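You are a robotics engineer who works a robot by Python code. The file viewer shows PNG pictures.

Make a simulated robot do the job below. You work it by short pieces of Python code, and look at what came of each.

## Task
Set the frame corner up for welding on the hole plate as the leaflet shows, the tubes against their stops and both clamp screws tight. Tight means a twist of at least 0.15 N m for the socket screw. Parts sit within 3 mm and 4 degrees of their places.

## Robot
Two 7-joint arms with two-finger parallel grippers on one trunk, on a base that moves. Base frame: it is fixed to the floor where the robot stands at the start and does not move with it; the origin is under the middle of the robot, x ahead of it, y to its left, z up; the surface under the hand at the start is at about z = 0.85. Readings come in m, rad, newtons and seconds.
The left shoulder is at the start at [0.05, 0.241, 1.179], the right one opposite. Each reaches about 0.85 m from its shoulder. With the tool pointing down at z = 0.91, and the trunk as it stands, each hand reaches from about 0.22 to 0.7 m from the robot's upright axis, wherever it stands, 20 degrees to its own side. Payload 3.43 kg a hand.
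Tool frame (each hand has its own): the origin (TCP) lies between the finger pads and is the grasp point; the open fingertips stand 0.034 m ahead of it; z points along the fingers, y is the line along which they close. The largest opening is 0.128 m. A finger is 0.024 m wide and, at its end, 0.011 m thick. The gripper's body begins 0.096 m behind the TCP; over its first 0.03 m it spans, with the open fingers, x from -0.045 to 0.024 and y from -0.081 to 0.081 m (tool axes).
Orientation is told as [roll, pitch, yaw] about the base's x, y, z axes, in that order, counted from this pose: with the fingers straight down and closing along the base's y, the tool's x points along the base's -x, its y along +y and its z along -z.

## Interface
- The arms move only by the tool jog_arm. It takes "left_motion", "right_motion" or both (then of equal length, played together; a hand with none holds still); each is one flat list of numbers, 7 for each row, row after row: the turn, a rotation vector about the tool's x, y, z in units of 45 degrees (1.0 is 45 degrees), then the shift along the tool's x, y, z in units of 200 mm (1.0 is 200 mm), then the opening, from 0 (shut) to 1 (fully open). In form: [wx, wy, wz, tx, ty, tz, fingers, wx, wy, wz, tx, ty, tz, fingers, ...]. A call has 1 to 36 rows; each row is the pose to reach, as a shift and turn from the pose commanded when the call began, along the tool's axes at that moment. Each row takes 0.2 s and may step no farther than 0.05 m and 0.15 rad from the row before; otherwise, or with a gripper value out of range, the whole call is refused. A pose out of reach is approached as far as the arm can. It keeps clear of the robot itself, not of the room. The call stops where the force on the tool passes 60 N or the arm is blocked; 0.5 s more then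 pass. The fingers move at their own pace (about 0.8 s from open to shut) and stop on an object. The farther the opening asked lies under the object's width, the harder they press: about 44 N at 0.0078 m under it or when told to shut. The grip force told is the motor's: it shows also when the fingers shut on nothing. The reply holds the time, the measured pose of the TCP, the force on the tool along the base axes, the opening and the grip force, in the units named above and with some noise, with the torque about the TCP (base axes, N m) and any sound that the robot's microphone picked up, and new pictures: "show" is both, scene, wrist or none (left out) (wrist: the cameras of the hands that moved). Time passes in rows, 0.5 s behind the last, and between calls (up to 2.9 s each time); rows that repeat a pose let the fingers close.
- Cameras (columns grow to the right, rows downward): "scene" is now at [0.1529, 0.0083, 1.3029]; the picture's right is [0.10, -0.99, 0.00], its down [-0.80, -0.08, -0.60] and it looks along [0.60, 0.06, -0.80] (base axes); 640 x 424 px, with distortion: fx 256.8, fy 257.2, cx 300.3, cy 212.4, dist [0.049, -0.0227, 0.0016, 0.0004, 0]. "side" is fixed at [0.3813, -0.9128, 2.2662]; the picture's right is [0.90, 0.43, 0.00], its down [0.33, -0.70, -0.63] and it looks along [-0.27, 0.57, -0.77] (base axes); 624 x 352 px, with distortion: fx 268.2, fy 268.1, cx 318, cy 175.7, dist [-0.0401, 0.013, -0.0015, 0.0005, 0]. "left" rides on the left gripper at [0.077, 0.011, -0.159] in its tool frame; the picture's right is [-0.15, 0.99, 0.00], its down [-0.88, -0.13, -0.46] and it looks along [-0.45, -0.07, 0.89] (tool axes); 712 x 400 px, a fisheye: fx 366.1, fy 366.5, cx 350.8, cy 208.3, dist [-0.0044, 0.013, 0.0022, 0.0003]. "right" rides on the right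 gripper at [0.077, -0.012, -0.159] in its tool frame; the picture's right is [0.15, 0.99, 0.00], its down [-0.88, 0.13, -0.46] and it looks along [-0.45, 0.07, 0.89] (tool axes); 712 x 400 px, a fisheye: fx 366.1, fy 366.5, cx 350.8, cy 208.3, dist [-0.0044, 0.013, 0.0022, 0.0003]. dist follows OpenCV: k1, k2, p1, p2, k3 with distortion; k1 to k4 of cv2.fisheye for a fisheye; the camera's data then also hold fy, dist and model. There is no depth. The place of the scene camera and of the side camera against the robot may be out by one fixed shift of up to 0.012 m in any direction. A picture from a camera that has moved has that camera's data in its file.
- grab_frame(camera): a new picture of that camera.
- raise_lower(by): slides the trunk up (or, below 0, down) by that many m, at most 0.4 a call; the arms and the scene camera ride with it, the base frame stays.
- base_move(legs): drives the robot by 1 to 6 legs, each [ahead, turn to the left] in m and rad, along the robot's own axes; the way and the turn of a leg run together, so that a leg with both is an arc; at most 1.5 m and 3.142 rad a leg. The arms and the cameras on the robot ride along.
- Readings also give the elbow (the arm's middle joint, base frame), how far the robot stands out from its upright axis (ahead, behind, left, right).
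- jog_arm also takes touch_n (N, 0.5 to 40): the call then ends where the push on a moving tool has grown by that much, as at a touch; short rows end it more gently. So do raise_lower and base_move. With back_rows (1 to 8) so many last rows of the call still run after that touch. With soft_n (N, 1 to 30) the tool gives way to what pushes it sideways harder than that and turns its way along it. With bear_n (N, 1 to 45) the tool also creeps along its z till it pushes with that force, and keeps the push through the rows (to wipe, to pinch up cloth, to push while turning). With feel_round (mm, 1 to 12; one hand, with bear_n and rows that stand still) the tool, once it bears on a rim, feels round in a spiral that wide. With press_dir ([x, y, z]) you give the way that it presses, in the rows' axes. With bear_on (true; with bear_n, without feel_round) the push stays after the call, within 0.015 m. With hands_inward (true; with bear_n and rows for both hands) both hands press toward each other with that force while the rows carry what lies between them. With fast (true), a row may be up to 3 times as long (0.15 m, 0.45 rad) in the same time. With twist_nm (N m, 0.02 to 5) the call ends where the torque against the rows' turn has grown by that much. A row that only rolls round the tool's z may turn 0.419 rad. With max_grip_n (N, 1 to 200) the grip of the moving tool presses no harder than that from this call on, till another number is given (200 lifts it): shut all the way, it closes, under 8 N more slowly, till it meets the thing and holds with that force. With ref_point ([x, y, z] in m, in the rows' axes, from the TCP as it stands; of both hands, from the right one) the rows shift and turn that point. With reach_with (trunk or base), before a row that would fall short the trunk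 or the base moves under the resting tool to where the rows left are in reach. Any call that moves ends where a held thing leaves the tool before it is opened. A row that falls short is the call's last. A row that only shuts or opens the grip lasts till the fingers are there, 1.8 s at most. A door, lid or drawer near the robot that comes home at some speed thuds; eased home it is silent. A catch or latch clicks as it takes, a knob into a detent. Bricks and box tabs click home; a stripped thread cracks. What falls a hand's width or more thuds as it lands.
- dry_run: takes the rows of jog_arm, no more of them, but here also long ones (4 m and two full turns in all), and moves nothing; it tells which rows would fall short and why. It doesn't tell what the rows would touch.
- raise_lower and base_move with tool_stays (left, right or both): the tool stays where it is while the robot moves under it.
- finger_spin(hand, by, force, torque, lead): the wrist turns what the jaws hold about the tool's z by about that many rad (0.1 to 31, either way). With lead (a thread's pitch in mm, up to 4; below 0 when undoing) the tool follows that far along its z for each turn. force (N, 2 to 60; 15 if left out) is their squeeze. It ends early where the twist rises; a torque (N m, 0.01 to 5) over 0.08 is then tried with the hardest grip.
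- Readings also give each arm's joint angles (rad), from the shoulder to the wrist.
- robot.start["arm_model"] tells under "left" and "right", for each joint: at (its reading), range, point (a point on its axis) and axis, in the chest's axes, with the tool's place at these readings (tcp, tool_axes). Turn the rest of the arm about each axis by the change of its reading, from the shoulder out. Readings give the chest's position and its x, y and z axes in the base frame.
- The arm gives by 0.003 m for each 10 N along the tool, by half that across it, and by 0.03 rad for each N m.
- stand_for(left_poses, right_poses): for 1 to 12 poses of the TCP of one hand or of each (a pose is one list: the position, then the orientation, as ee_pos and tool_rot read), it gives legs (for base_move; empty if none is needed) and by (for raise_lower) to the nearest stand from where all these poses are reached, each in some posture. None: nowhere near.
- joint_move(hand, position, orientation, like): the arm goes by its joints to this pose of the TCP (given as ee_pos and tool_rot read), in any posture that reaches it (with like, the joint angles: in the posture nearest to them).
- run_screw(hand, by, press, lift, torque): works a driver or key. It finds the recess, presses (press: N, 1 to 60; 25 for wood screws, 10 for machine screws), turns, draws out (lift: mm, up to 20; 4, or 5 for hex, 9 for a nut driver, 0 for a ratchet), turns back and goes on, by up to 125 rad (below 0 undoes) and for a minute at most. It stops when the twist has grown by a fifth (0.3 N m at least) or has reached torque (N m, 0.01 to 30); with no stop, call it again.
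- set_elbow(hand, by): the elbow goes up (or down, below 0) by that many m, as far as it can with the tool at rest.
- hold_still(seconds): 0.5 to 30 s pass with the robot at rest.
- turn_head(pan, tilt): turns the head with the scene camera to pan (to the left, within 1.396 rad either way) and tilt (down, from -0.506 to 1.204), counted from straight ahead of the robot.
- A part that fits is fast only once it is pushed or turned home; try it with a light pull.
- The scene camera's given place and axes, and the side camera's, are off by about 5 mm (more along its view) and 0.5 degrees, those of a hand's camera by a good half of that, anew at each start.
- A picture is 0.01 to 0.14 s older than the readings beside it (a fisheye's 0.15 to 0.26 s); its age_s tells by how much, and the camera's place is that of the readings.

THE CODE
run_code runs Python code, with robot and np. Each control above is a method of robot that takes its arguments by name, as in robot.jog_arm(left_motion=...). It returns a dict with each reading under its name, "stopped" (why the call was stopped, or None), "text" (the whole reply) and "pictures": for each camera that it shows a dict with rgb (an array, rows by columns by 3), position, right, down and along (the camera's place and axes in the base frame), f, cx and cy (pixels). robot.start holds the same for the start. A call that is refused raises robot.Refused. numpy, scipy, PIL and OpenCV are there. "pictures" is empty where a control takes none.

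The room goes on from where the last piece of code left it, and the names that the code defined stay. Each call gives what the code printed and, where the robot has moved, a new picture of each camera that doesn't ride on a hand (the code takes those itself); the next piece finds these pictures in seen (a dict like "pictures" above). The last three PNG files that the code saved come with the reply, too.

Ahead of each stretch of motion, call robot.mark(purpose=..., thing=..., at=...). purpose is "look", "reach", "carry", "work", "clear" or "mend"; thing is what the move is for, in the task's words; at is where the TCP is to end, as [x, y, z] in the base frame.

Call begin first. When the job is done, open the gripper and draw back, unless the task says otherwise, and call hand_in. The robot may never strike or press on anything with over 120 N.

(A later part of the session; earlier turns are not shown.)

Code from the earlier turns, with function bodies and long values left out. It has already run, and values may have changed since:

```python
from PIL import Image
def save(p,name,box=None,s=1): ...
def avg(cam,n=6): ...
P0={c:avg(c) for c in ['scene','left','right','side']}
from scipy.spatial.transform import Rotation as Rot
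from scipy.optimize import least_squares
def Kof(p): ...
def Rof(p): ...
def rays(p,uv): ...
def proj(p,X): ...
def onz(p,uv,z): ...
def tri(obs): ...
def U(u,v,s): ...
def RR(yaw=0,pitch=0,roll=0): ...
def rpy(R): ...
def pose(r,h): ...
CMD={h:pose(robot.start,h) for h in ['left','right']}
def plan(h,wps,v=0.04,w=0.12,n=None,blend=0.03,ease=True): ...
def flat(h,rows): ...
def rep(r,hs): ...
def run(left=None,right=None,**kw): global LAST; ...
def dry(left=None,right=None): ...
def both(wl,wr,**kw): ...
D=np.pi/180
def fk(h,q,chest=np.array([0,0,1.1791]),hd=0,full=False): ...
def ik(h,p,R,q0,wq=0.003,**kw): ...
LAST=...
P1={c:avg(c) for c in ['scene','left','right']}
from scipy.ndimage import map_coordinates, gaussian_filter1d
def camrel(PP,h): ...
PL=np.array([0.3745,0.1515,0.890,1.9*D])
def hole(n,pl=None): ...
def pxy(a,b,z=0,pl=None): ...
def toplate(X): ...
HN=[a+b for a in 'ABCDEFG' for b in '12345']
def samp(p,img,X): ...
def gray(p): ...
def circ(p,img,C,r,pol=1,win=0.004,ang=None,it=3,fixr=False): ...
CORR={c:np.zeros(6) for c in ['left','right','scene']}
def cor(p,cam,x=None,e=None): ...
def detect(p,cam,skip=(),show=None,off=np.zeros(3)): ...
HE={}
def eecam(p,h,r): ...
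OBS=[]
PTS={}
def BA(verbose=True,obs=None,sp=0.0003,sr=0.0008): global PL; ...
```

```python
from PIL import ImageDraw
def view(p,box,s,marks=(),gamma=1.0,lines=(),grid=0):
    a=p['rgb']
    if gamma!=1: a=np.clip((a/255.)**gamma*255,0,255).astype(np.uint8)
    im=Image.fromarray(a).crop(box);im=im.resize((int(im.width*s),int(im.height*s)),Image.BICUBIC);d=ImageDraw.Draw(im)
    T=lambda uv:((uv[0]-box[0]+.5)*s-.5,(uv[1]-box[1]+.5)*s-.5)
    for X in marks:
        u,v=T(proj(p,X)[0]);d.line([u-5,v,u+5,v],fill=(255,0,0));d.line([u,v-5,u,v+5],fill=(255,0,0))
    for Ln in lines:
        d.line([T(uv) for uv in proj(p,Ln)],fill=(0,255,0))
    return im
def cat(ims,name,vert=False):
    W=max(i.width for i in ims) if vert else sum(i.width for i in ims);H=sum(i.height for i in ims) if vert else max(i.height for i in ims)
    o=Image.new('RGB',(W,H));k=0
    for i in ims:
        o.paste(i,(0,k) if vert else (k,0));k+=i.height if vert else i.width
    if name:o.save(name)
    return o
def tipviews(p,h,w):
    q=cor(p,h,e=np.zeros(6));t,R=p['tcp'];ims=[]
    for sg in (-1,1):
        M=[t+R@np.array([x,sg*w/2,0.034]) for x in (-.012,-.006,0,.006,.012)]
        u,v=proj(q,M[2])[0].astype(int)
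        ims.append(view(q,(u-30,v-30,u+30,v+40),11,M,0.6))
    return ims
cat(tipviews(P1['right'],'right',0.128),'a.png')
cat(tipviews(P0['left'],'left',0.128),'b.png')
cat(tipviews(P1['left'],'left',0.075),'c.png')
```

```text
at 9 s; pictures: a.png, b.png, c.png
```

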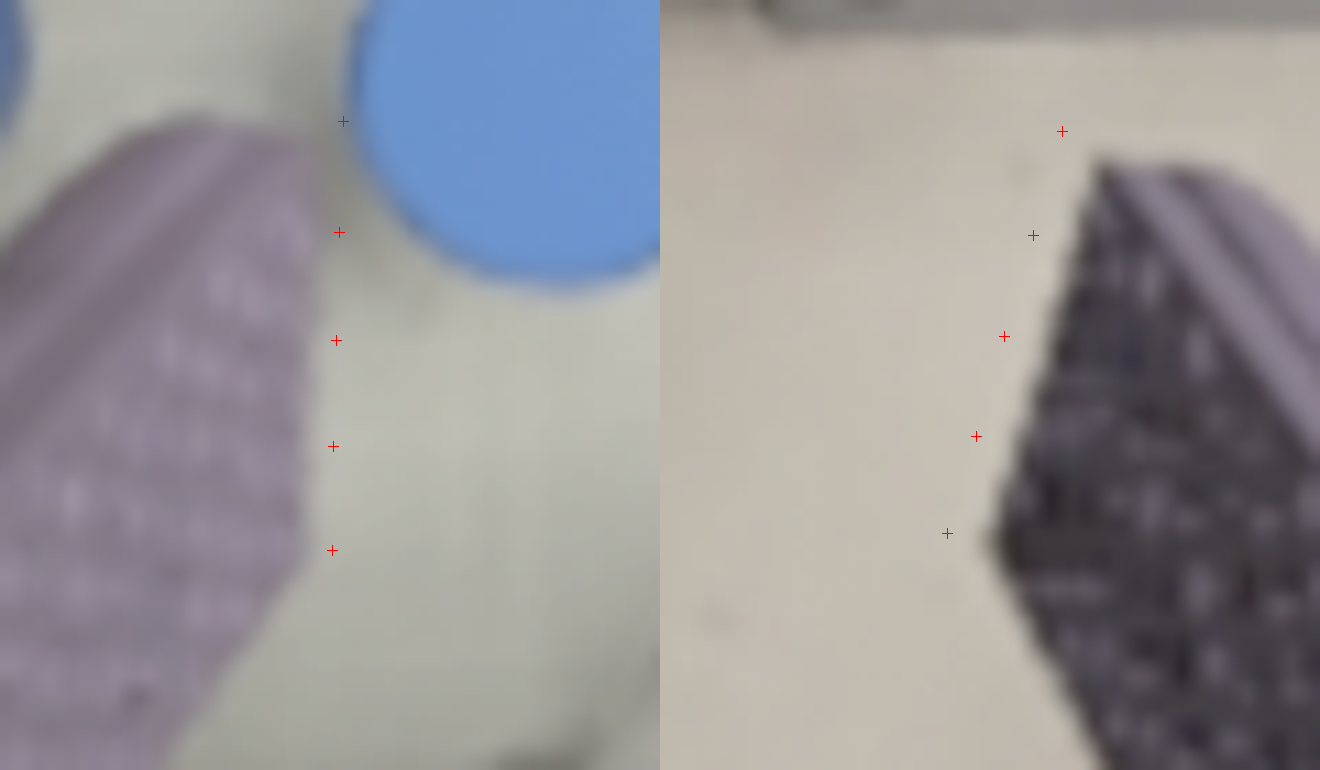

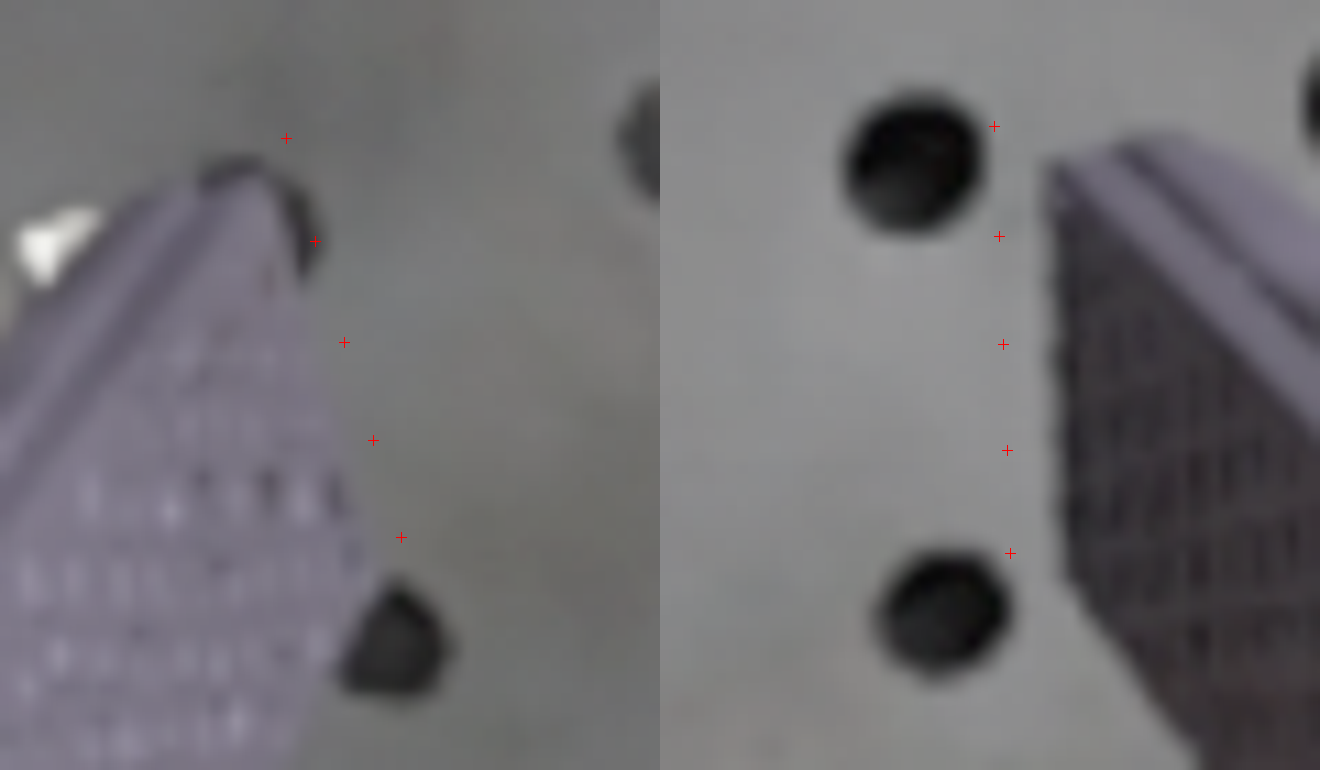

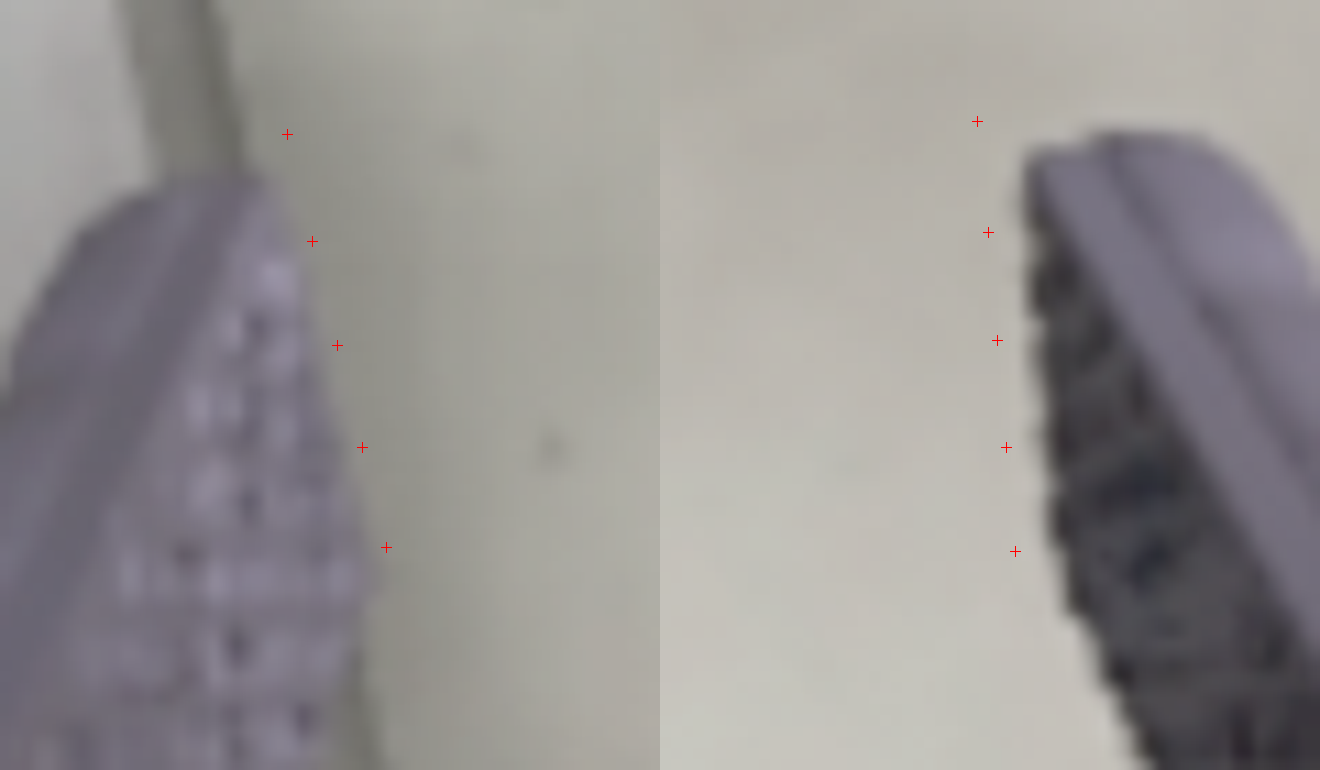

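```python
TIPS=[]
def addtips(p,h,w,pts):
    q=cor(p,h,e=np.zeros(6));t,R=p['tcp']
    for sg,(a,b) in zip((-1,1),pts):
        u,v=proj(q,t+R@np.array([0,sg*w/2,0.034]))[0].astype(int)
        for sx,c in ((1,a),(-1,b)):
            TIPS.append((p,h,w,sg,sx,np.array([u-30+(c[0]+.5)/11-.5,v-30+(c[1]+.5)/11-.5])))
addtips(P1['right'],'right',0.128,[((312,140),(303,555)),((437,158),(330,543))])
addtips(P0['left'],'left',0.128,[((262,175),(383,570)),((385,160),(405,575))])
addtips(P1['left'],'left',0.075,[((268,178),(368,580)),((365,152),(400,575))])
FV=np.array([0.001,0.0115,0.034])
def BA(verbose=True,obs=None,sp=0.0003,sr=0.0008):
    global PL,FV
    obs=OBS if obs is None else obs
    cams=['left','right','scene'];names=sorted(PTS)
    x0=np.r_[PL,np.concatenate([CORR[c] for c in cams]),FV,np.concatenate([o['p'].get('e',np.zeros(6)) for o in obs]),np.array([PTS[n] for n in names]).ravel()]
    k1=25;k2=k1+6*len(obs);Z=np.zeros(6)
    def f(x,split=False):
        res=[];pl=x[:4];pts=dict(zip(names,x[k2:].reshape(-1,3)));fv=x[22:25]
        for i,o in enumerate(obs):
            ci=cams.index(o['cam']);q=cor(o['p'],o['cam'],x[4+6*ci:10+6*ci],x[k1+6*i:k1+6*i+6])
            X=[hole(n,pl) for n in o['holes']]+[pts[n] for n in o['pts']];uv=list(o['holes'].values())+list(o['pts'].values())
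            res.append(((proj(q,X)-np.array(uv))/0.25).ravel() if X else np.zeros(0))
        if split: return res
        cache={}
        for p,h,w,sg,sx,uv in TIPS:
            ci=cams.index(h)
            if id(p) not in cache: cache[id(p)]=cor(p,h,x[4+6*ci:10+6*ci],Z)
            t,R=p['tcp'];res.append((proj(cache[id(p)],t+R@np.array([sx*fv[1],sg*(w/2+fv[0]),fv[2]]))[0]-uv)/1.0)
        res.append((fv-[0.001,0.0115,0.034])/[0.001,0.001,0.001])
        for ci,c in enumerate(cams):
            s=[.003]*3+[.006]*3 if c!='scene' else [.008]*3+[.01]*3
            res.append(x[4+6*ci:10+6*ci]/np.array(s))
        for i,o in enumerate(obs):
            k=o.get('loose',1)
            res.append(x[k1+6*i:k1+6*i+6]/np.array([sp*k]*3+[sr*k]*3))
        return np.concatenate(res)
    s=least_squares(f,x0,x_scale=0.001,loss='soft_l1',f_scale=2,max_nfev=15);x=s.x
    PL=x[:4].copy();FV=x[22:25].copy()
    for ci,c in enumerate(cams): CORR[c]=x[4+6*ci:10+6*ci].copy()
    for i,o in enumerate(obs): o['p']['e']=x[k1+6*i:k1+6*i+6].copy()
    for n,X in zip(names,x[k2:].reshape(-1,3)): PTS[n]=X.copy()
    if verbose:
        sd=np.sqrt(np.diag(np.linalg.pinv(s.jac.T@s.jac)))
        print('PL',PL,'sd',sd[:4],'FV',FV)
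        for ci,c in enumerate(cams): print(c,CORR[c],'sd',sd[4+6*ci:10+6*ci])
        for o,rs in zip(obs,f(x,True)): print(o['cam'],len(o['holes']),len(o['pts']),'rms px %.2f'%(np.sqrt(np.mean(rs**2))*.25),np.round(o['p']['e']*1e3,1))
        for n in names: print(n,PTS[n])
def blob(p,uv,rad=5,pol=-1):
    img=gray(p);u,v=uv
    for k in range(3):
        yy,xx=np.mgrid[int(v)-rad-1:int(v)+rad+3,int(u)-rad-1:int(u)+rad+3];a=img[yy,xx];d=np.hypot(xx-u,yy-v)
        bg=np.median(a[(d>rad-1.2)&(d<=rad+.3)]);w=np.clip(pol*(a-bg)/bg-0.15,0,.4)*(d<rad)
        u,v=(w*xx).sum()/w.sum(),(w*yy).sum()/w.sum()
    return np.array([u,v])
oR0,oS,oR1,oL0=OBS[1],OBS[2],OBS[4],OBS[0]
for n,lst in dict(rkNL=[(oS,U(1100,540,2.5),4),(oR0,U(885,403,2),5),(oR1,U(737,14,2),6)],rkNR=[(oS,U(1353,553,2.5),4),(oR0,U(572,368,2),5),(oR1,U(319,68,2),6),(oL0,U(174,479,2),4)],rkFL=[(oS,U(1048,375,2.5),3),(oR1,U(750,437,2),6)]).items():
    for o,uv,rad in lst:
        try: o['pts'][n]=blob(o['p'],uv,rad)
        except Exception as e: o['pts'][n]=np.array(uv)
    PTS[n]=tri([(cor(o['p'],o['cam']),o['pts'][n]) for o,_,_ in lst])[0]
BA()
save(P1['right'],'a.png',(150,20,400,240),5.5)
save(P1['scene'],'b.png',(410,130,560,240),8)
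```

```text
PL [0.373  0.1466 0.8921 0.0256] sd [0.0007 0.0003 0.0015 0.001 ] FV [0.0016 0.0117 0.0337]
left [-0.0027 -0.0009  0.0018  0.0034 -0.0018  0.0054] sd [0.0003 0.0005 0.0016 0.0013 0.001  0.001 ]
right [-0.0002 -0.0012  0.0006 -0.0038  0.0005 -0.0016] sd [0.0004 0.0006 0.0016 0.0016 0.0011 0.0011]
scene [ 0.0036  0.0008 -0.0029 -0.0035  0.0073  0.0038] sd [0.0011 0.0015 0.0016 0.0028 0.0021 0.0014]
left 29 1 rms px 0.09 [ 0.2 -0.2 -0.  -0.2 -0.7 -0.3]
right 12 2 rms px 0.08 [ 0.   0.   0.3  0.9 -0.2 -0.3]
scene 22 3 rms px 0.09 [-0. -0.  0. -0.  0. -0.]
left 23 0 rms px 0.08 [-0.1  0.3  0.1  0.3  0.5  0.3]
right 21 3 rms px 0.06 [-0.2 -0.  -0.3 -1.   0.5  0.4]
rkFL [ 0.6653 -0.2344  0.8974]
rkNL [ 0.4709 -0.239   0.8975]
rkNR [ 0.4755 -0.423   0.8984]
at 9 s; pictures: a.png, b.png
```

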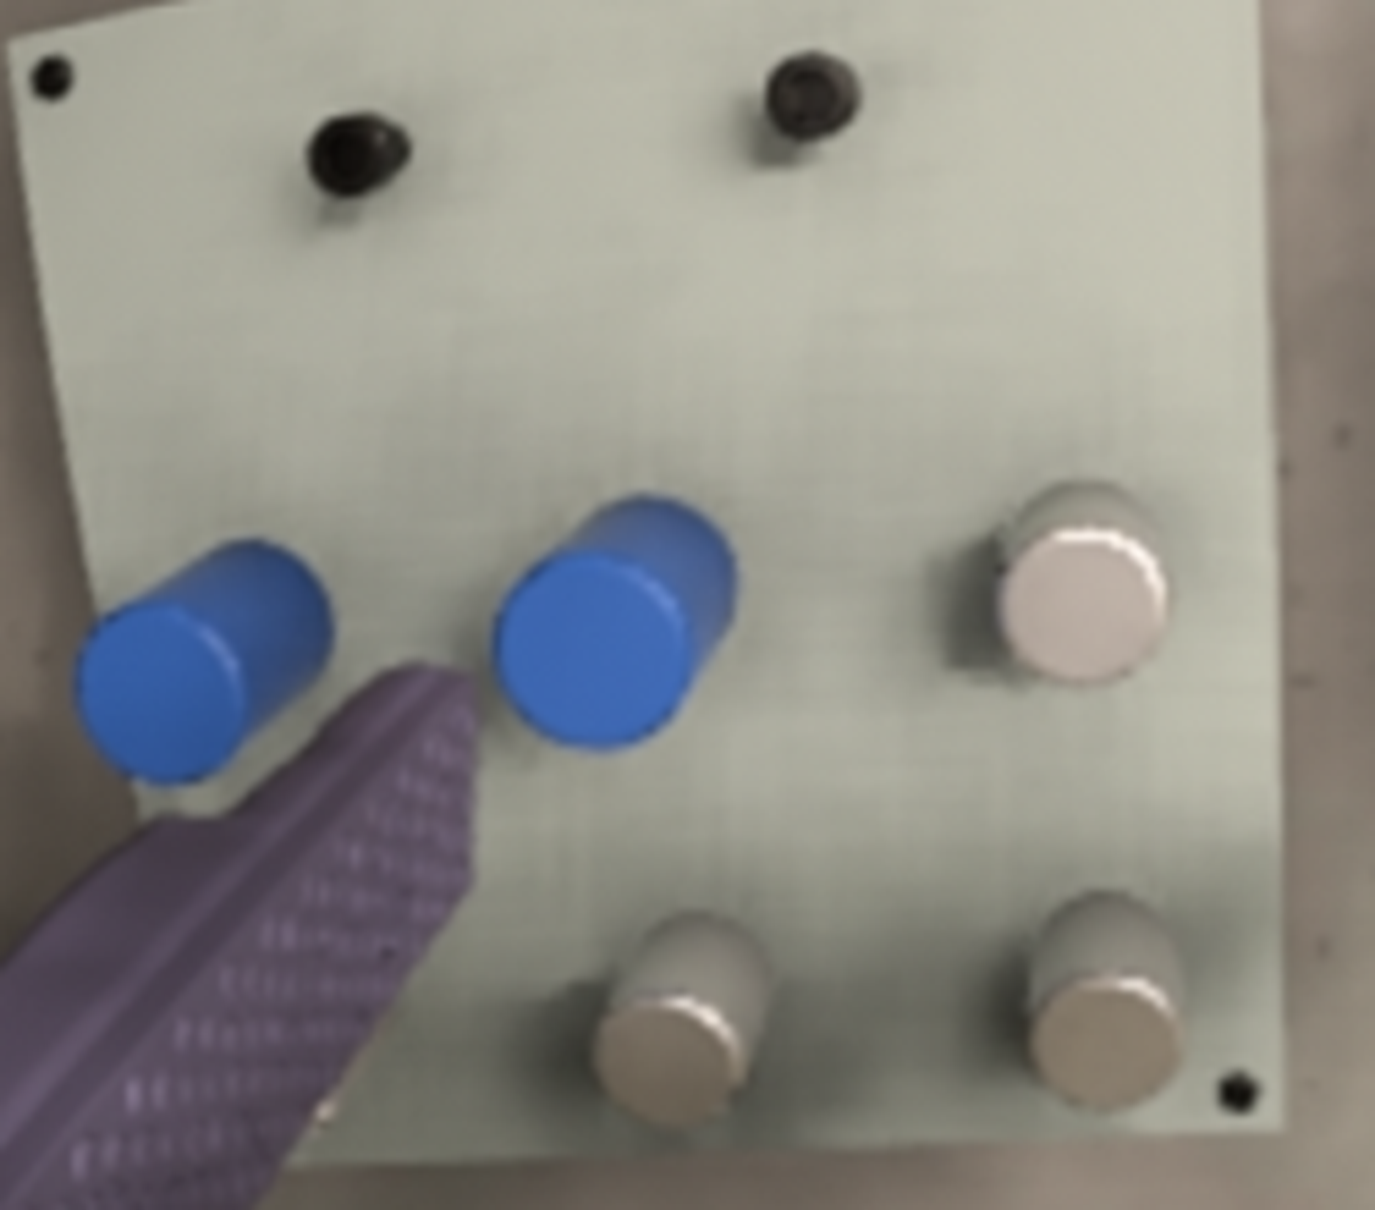

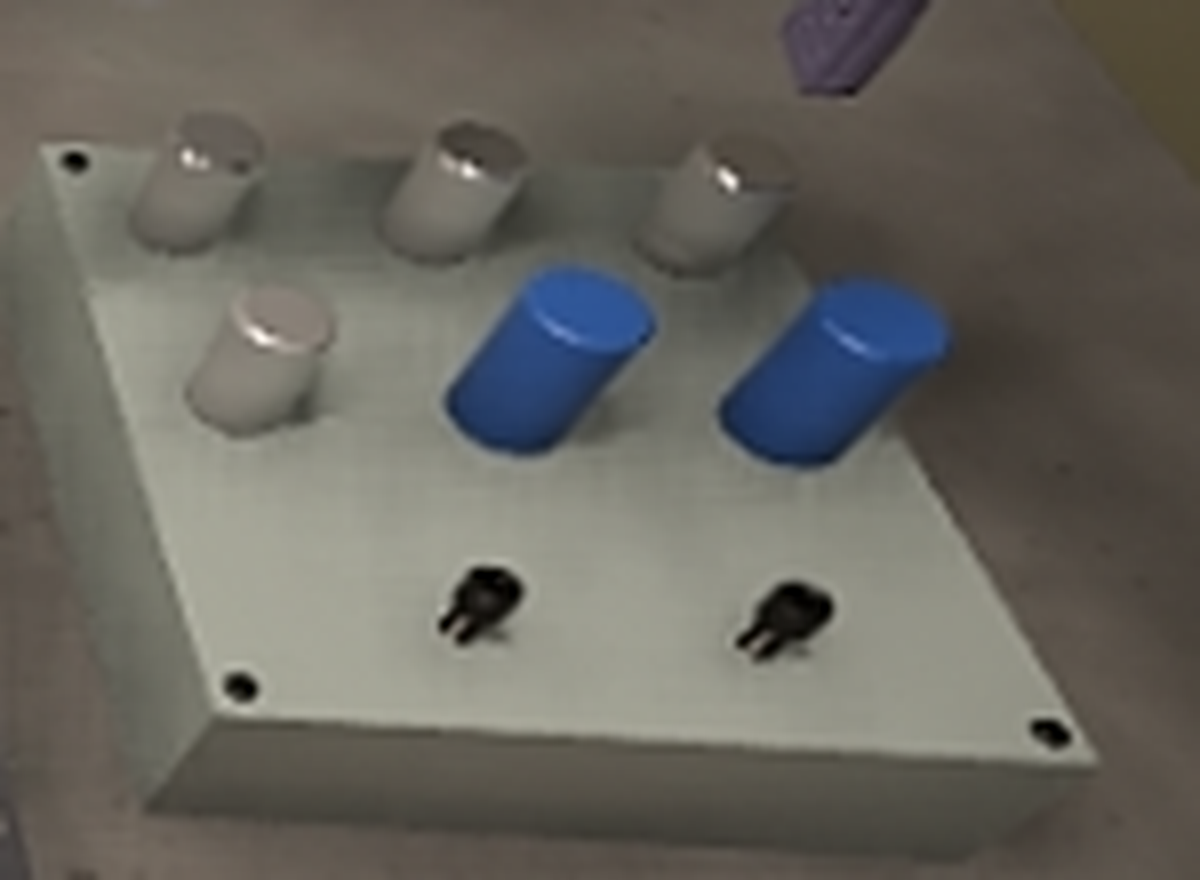

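```python
def Z_(u,v,box,s): return (box[0]+(u+.5)/s-.5,box[1]+(v+.5)/s-.5)
qR=cor(P1['right'],'right');qS=cor(P1['scene'],'scene');qR0=cor(P0['right'],'right')
bA=(150,20);bB=(410,130);bC=(260,150)
items={'p1':[(1083,603),(283,318),(1064,915)],'p2':[(1107,1041),(220,142),None],'p3':[(668,1059),(480,151),None],
 'h1':[(592,648),(590,309),(668,913)],'h2':[(160,694),(883,321),(258,868)],'s1':[(807,97),(496,585),None],'s2':[(347,156),(806,601),None]}
TOP={}
for n,(a,b,c) in items.items():
    ob=[(qR,Z_(*a,bA,5.5)),(qS,Z_(*b,bB,8))]+([(qR0,Z_(*c,bC,7))] if c else [])
    TOP[n],res=tri(ob);print(n,TOP[n],res)
TOP['p4']=onz(qS,Z_(750,163,bB,8),TOP['p3'][2])[0];print(TOP['p4'])
def ring(C,r,n=40): a=np.linspace(0,2*np.pi,n);return np.array(C)+r*np.c_[np.cos(a),np.sin(a),0*a]
Ls=[]
for n,X in TOP.items():
    r={'p':.0125,'h':.015,'s':.0065}[n[0]];Ls+=[ring(X,r),ring([X[0],X[1],0.897],r if n[0]!='s' else .004)]
view(qR,(150,20,400,240),5.5,lines=Ls).save('a.png');view(qS,(410,130,560,240),8,lines=Ls).save('b.png')
```

```text
p1 [ 0.5684 -0.2582  0.9277] [array([0.4, 0.2]), array([0.2, 0.2]), array([-0. ,  0.1])]
p2 [ 0.6384 -0.2569  0.9279] [array([-0.2, -0.2]), array([-0.1, -0.1])]
p3 [ 0.6407 -0.3269  0.9274] [array([0.4, 0.3]), array([0.2, 0.1])]
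h1 [ 0.5697 -0.3285  0.9363] [array([0.1, 0.2]), array([ 0.1, -0.1]), array([ 0. , -0.3])]
h2 [ 0.5718 -0.3984  0.9361] [array([ 0.3, -0.1]), array([ 0.1, -0. ]), array([-0.1,  0.1])]
s1 [ 0.4945 -0.2957  0.9144] [array([0.2, 0.1]), array([0.1, 0. ])]
s2 [ 0.4961 -0.3654  0.9148] [array([-0.1, -0. ]), array([-0.1, -0. ])]
[ 0.6422 -0.3971  0.9274]
at 9 s; pictures: a.png, b.png
```

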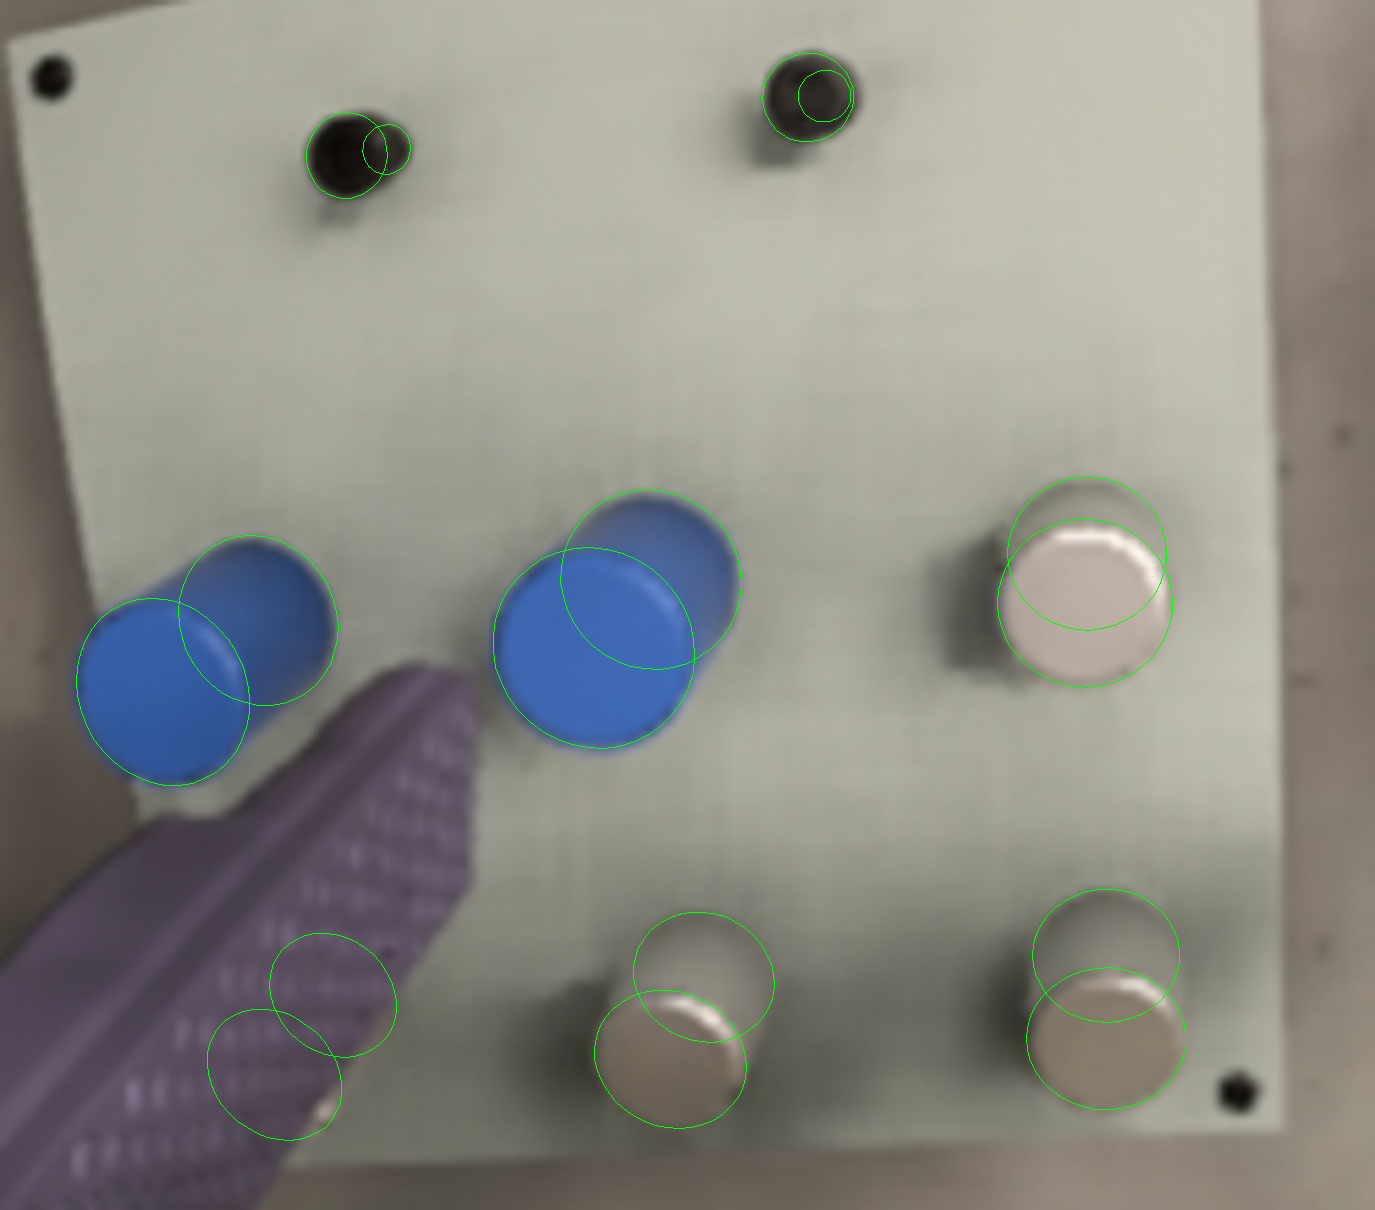

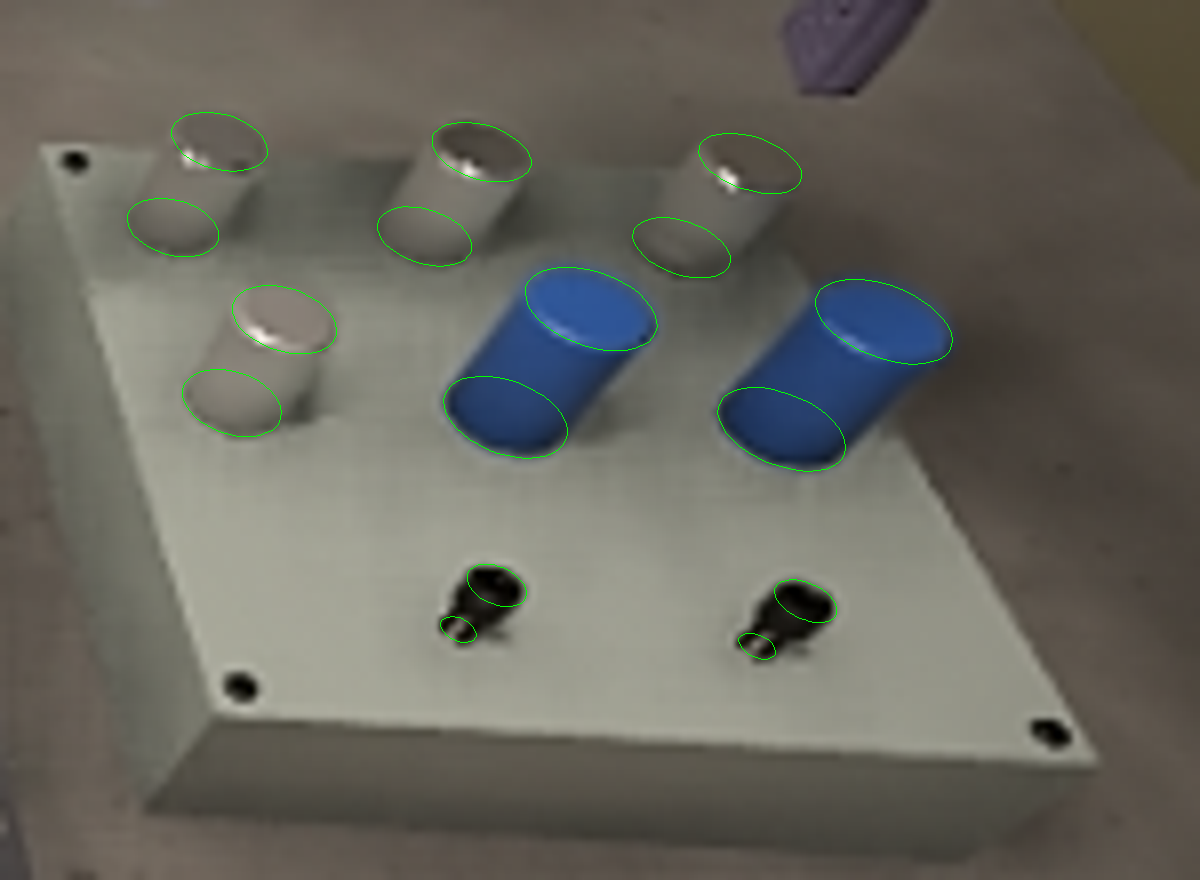

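```python
def snap(cams,n=4):
    PP={'r':LAST}
    for c in cams:
        p=avg(c,n);PP[c]=eecam(p,c,LAST) if c in('left','right') else p
    return PP
def xy(X,z): return np.array([X[0],X[1],z])
def hold(h,g,n=1): return [(CMD[h][0],CMD[h][1],g/0.128)]*n
YP=-10*D
robot.mark(purpose='reach',thing='stop pin',at=list(xy(TOP['p1'],0.936)))
rows=plan('right',[(xy(TOP['p1'],0.985),RR(YP),0.046)],v=0.025)
rows=[(p,R,0.046/0.128) for p,R,g in rows]
r=run(right=rows)
P2=snap(['right'])
def addobs(PP,h,skip=(),rack=True):
    p=PP[h];o=dict(p=p,cam=h,pts={});o['holes'],_=detect(p,h,skip);q=cor(p,h)
    if rack:
        for n in ('rkFL','rkNL','rkNR'):
            uv=proj(q,PTS[n])[0];rad=0.0058*q['f']/np.linalg.norm(PTS[n]-q['position'])
            if not(12<uv[0]<700 and 12<uv[1]<300): continue
            c=circ(q,gray(p),PTS[n],0.0036,1,0.002)
            if c and c[2]<0.25 and 0.003<c[1]<0.0042 and np.linalg.norm(c[0]-PTS[n])<0.002: o['pts'][n]=proj(q,c[0])[0]
    if len(o['holes'])+len(o['pts'])>=2: OBS.append(o)
    print('holes',sorted(o['holes']),list(o['pts']));return o
addobs(P2,'right');BA()
q=cor(P2['right'],'right');view(q,(0,0,712,400),2,lines=Ls).save('a.png')
```

```text
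t 10.3 stopped None
  right pos [0.5668, -0.2583, 0.9852] rot [0.0, 0.001, -0.173] F [0.9, -0.1, -0.5] M [-0.01, 0.0, 0.0] w 0.0461 gf 0.1 
    q [1.805, 0.627, -1.838, 1.243, 1.791, -1.515, 0.757] cmd [ 0.5684 -0.2582  0.985 ]
  | right joints allow a turn about the tool's z of: [2.269, -3.665]
holes ['B5', 'C3', 'C4', 'C5', 'D3', 'D4', 'D5', 'E3', 'E4', 'E5', 'F4', 'F5', 'G3', 'G4', 'G5'] ['rkFL', 'rkNR']
PL [0.373  0.1467 0.8919 0.0256] sd [0.0007 0.0003 0.0015 0.001 ] FV [0.0016 0.0117 0.0337]
left [-0.0027 -0.0009  0.0019  0.0035 -0.0016  0.0054] sd [0.0003 0.0005 0.0016 0.0013 0.001  0.001 ]
right [-0.0003 -0.0011  0.0006 -0.0038  0.0006 -0.0022] sd [0.0003 0.0006 0.0016 0.0013 0.0009 0.001 ]
scene [ 0.0038  0.0009 -0.0028 -0.0034  0.0068  0.0039] sd [0.001  0.0015 0.0016 0.0027 0.002  0.0013]
left 29 1 rms px 0.09 [ 0.2 -0.2 -0.  -0.1 -0.6 -0.3]
right 12 2 rms px 0.08 [ 0.1  0.1  0.2  1.2 -0.2 -0.6]
scene 22 3 rms px 0.09 [-0. -0.  0. -0.  0. -0.]
left 23 0 rms px 0.08 [-0.1  0.3  0.1  0.3  0.5  0.3]
right 21 3 rms px 0.06 [-0.1  0.1 -0.5 -0.6  0.5  0.1]
right 15 2 rms px 0.05 [-0.  -0.3  0.2 -0.5 -0.   0.6]
rkFL [ 0.6652 -0.2341  0.8973]
rkNL [ 0.471  -0.2389  0.8973]
rkNR [ 0.4756 -0.4229  0.8981]
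at 10 s; pictures: scene, side, a.png
```

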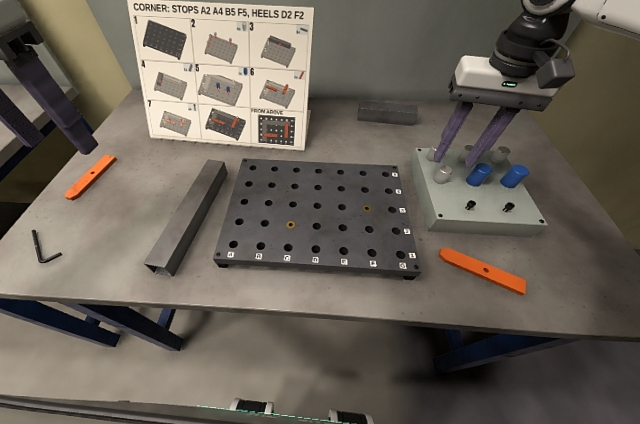

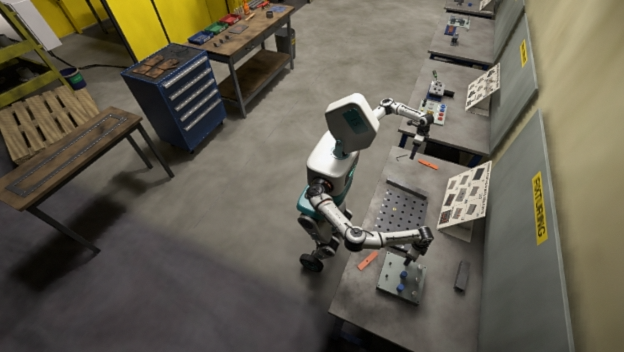

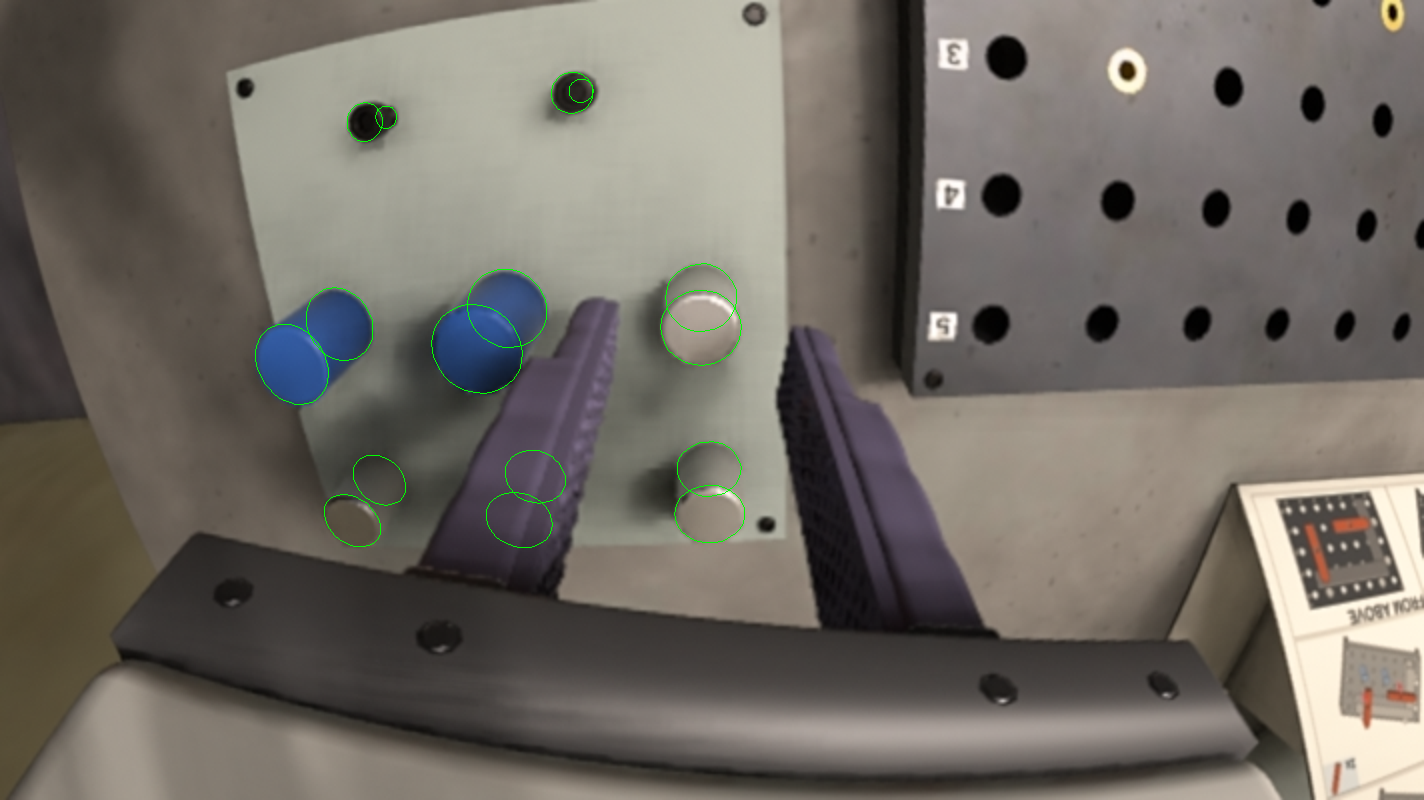

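```python
def sync(h):
    """take the measured position as where the command stands (rows are relative)"""
    CMD[h]=pose(LAST,h)
sync('right')
rows=plan('right',[(xy(TOP['p1'],0.936),RR(YP),0.046)],v=0.02)
rows+=[(rows[-1][0],rows[-1][1],0.0)]
r=run(right=rows)
P3=snap(['right'])
q=cor(P3['right'],'right');view(q,(270,110,440,260),6,lines=[ring(TOP['p1'],.012)]).save('a.png')
```

```text
t 12.4 stopped None
  right pos [0.5685, -0.2579, 0.9389] rot [0.002, 0.001, -0.173] F [1.1, 0.4, 0.0] M [0.01, -0.01, 0.0] w 0.0235 gf 43.7 
    q [1.717, 0.627, -1.843, 1.248, 1.745, -1.436, 0.764] cmd [ 0.5684 -0.2582  0.936 ]
  | right joints allow a turn about the tool's z of: [2.269, -3.665]
at 12 s; pictures: scene, side, a.png
```

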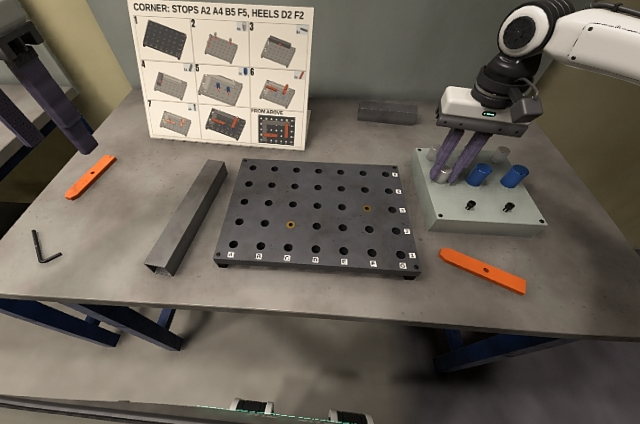

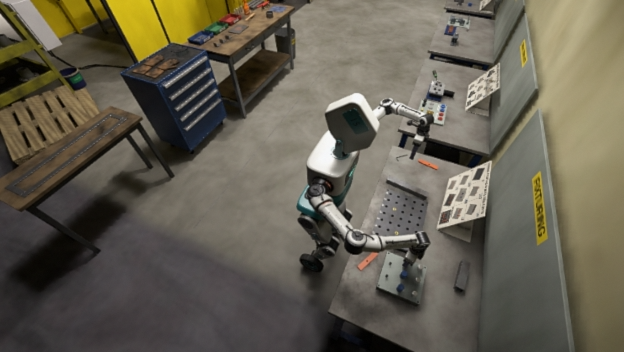

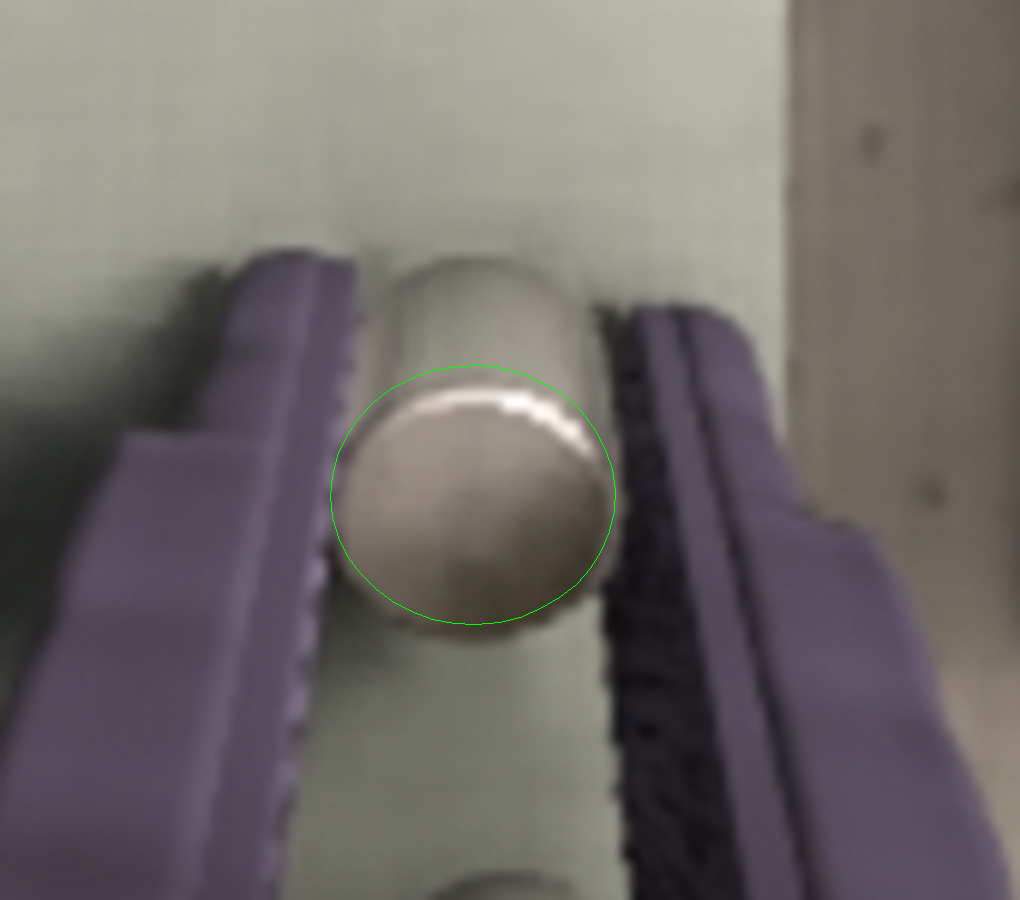

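```python
print(LAST['text'])
o=addobs(P3,'right');o['loose']=6
OBS[-2]['loose']=1
BA()
for PP in (P1,P2,P3):
    p=PP['right'];q=cor(p,'right');g=p['given'][0]+Rof(p)@CORR['right'][:3];e=p['position']+Rof(p)@CORR['right'][:3]
    print('vision-given',(q['position']-g)*1e3,'vision-ee',(q['position']-e)*1e3, 'fk-ee',(fk('right',PP['r']['right_joint angles'])[0]-p['tcp'][0])*1e3, PP['r']['chest position'])
```

```text
time_s: 12.4
left_ee_pos: [0.4208, 0.3704, 1.09]
left_tool_rot: [0.006, -0.005, -0.086]
left_force: [-0.1, -0.4, 0.6]
left_moment: [-0.01, 0.02, 0.01]
left_width: 0.0752
left_grasp_force: 0.0
left_joint angles: [2.011, 1.173, -1.646, 1.761, 1.799, -1.862, 0.529]
left_elbow: [0.1723, 0.5198, 1.2345]
right_ee_pos: [0.5685, -0.2579, 0.9389]
right_tool_rot: [0.002, 0.001, -0.173]
right_force: [1.1, 0.4, 0.0]
right_moment: [0.01, -0.01, 0.0]
right_width: 0.0235
right_grasp_force: 43.7
right_joint angles: [1.717, 0.627, -1.843, 1.248, 1.745, -1.436, 0.764]
right_elbow: [0.3105, -0.4062, 1.2131]
right joints allow a turn about the tool's z of: [2.269, -3.665]
trunk travel left (down, up): [-0.35, 0.051]
robot x, y, heading: [0.0006, 0.0002, 0.001]
stands out: [0.616, 0.28, 0.582, 0.476]
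chest position: [-0.0005, -0.0001, 1.1772]
chest axes: [[1.0, 0.0, 0.0], [0.0, 1.0, 0.0], [0.0, 0.0, 1.0]]
head pan, tilt: [0.099, 0.929]
holes ['D3', 'D4', 'D5', 'E3', 'E4', 'E5', 'F4', 'F5', 'G3', 'G4', 'G5'] ['rkNR']
PL [0.3731 0.1468 0.892  0.0256] sd [0.0007 0.0003 0.0015 0.0009] FV [0.0016 0.0117 0.0337]
left [-0.0027 -0.0009  0.0019  0.0035 -0.0016  0.0054] sd [0.0003 0.0005 0.0016 0.0013 0.001  0.001 ]
right [-0.0003 -0.0012  0.0006 -0.0039  0.0007 -0.0022] sd [0.0003 0.0006 0.0016 0.0012 0.0009 0.001 ]
scene [ 0.0039  0.0009 -0.0028 -0.0033  0.0066  0.0039] sd [0.001  0.0015 0.0016 0.0027 0.002  0.0013]
left 29 1 rms px 0.09 [ 0.2 -0.2 -0.  -0.1 -0.7 -0.3]
right 12 2 rms px 0.08 [ 0.1  0.1  0.2  1.2 -0.2 -0.7]
scene 22 3 rms px 0.09 [-0. -0.  0. -0.  0. -0.]
left 23 0 rms px 0.08 [-0.1  0.3  0.1  0.3  0.5  0.3]
right 21 3 rms px 0.06 [-0.1  0.1 -0.5 -0.6  0.5  0.1]
right 15 2 rms px 0.05 [-0.  -0.3  0.2 -0.4 -0.   0.6]
right 11 1 rms px 0.04 [-0.7 -0.2 -0.4 -1.7  0.6  0.7]
rkFL [ 0.6652 -0.2341  0.8973]
rkNL [ 0.471  -0.2389  0.8973]
rkNR [ 0.4756 -0.4228  0.8981]
vision-given [-0.0585  0.9432  0.2238] vision-ee [-0.1354  0.0926 -0.5332] fk-ee [-0.0553 -1.0889 -1.7188] [0.0001, -0.001, 1.1796]
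vision-given [-0.1917  0.5037  1.2387] vision-ee [-0.04   -0.2579  0.2086] fk-ee [-0.0346 -0.5371  0.4983] [-0.0005, -0.0001, 1.1772]
vision-given [-0.4065  0.7702 -0.0275] vision-ee [-0.7004 -0.1805 -0.4374] fk-ee [-0.9927  0.3861 -0.5444] [-0.0005, -0.0001, 1.1772]
at 12 s; pictures: none, as the robot has not moved
```

```python
sync('right')
A=hole('A2');p=CMD['right'][0]
robot.mark(purpose='carry',thing='stop pin to hole A2',at=list(xy(A,0.934)))
rows=plan('right',[(xy(p,0.985),None,0),(xy(p,1.01),None,0),(xy(A,1.0),RR(YP),0),(xy(A,0.975),None,0)],v=0.04,blend=0.02)
dry(right=rows)
r=run(right=rows)
P4=snap(['right','scene'])
o=addobs(P4,'right');BA()
q=cor(P4['right'],'right');view(q,(0,0,712,400),2,lines=[ring(A,.008)]).save('a.png')
view(cor(P4['scene'],'scene'),(180,150,280,260),9).save('b.png')
```

```text
dry: every row is in reach
t 16.0 stopped None
  right pos [0.4247, 0.1499, 0.9713] rot [-0.002, -0.004, -0.183] F [0.9, 0.2, -2.1] M [-0.01, 0.0, -0.04] w 0.0235 gf 43.9 
    q [1.77, -0.279, -1.742, 1.094, 1.841, -1.463, 1.524] cmd [0.423 0.148 0.975]
  | right joints allow a turn about the tool's z of: [1.396, -4.538]
holes ['A1', 'A4', 'B1', 'B2', 'C1', 'C3', 'C4', 'D1', 'D2', 'D3', 'D4', 'E1', 'E2', 'E3', 'E4', 'F1', 'F2', 'G1', 'G2', 'G3', 'G4'] []
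PL [0.373  0.1467 0.8914 0.0256] sd [0.0007 0.0003 0.0015 0.0008] FV [0.0015 0.0116 0.0337]
left [-0.0026 -0.0009  0.0023  0.0038 -0.0018  0.0054] sd [0.0003 0.0005 0.0016 0.0013 0.001  0.0009]
right [-0.0002 -0.0009  0.0005 -0.0033  0.0002 -0.0027] sd [0.0003 0.0005 0.0016 0.001  0.0007 0.0008]
scene [ 0.0034  0.0011 -0.0024 -0.0035  0.0075  0.0037] sd [0.001  0.0015 0.0016 0.0027 0.0019 0.0013]
left 29 1 rms px 0.09 [ 0.2 -0.2 -0.1 -0.2 -0.6 -0.2]
right 12 2 rms px 0.09 [ 0.1  0.1  0.1  1.1 -0.1 -1. ]
scene 22 3 rms px 0.08 [-0. -0.  0. -0.  0. -0.]
left 23 0 rms px 0.08 [-0.1  0.3  0.   0.4  0.5  0.2]
right 21 3 rms px 0.07 [-0.1  0.1 -0.9 -0.6  0.4 -0.1]
right 15 2 rms px 0.05 [-0.  -0.3 -0.1 -0.6  0.   0.4]
right 11 1 rms px 0.06 [-0.8 -0.2 -0.9 -1.8  0.5  0.5]
right 21 0 rms px 0.12 [ 0.1 -0.1  2.3  0.1 -0.2  0.6]
rkFL [ 0.6653 -0.2342  0.8969]
rkNL [ 0.471  -0.239   0.8969]
rkNR [ 0.4756 -0.4231  0.8977]
at 16 s; pictures: scene, side, a.png, b.png
```

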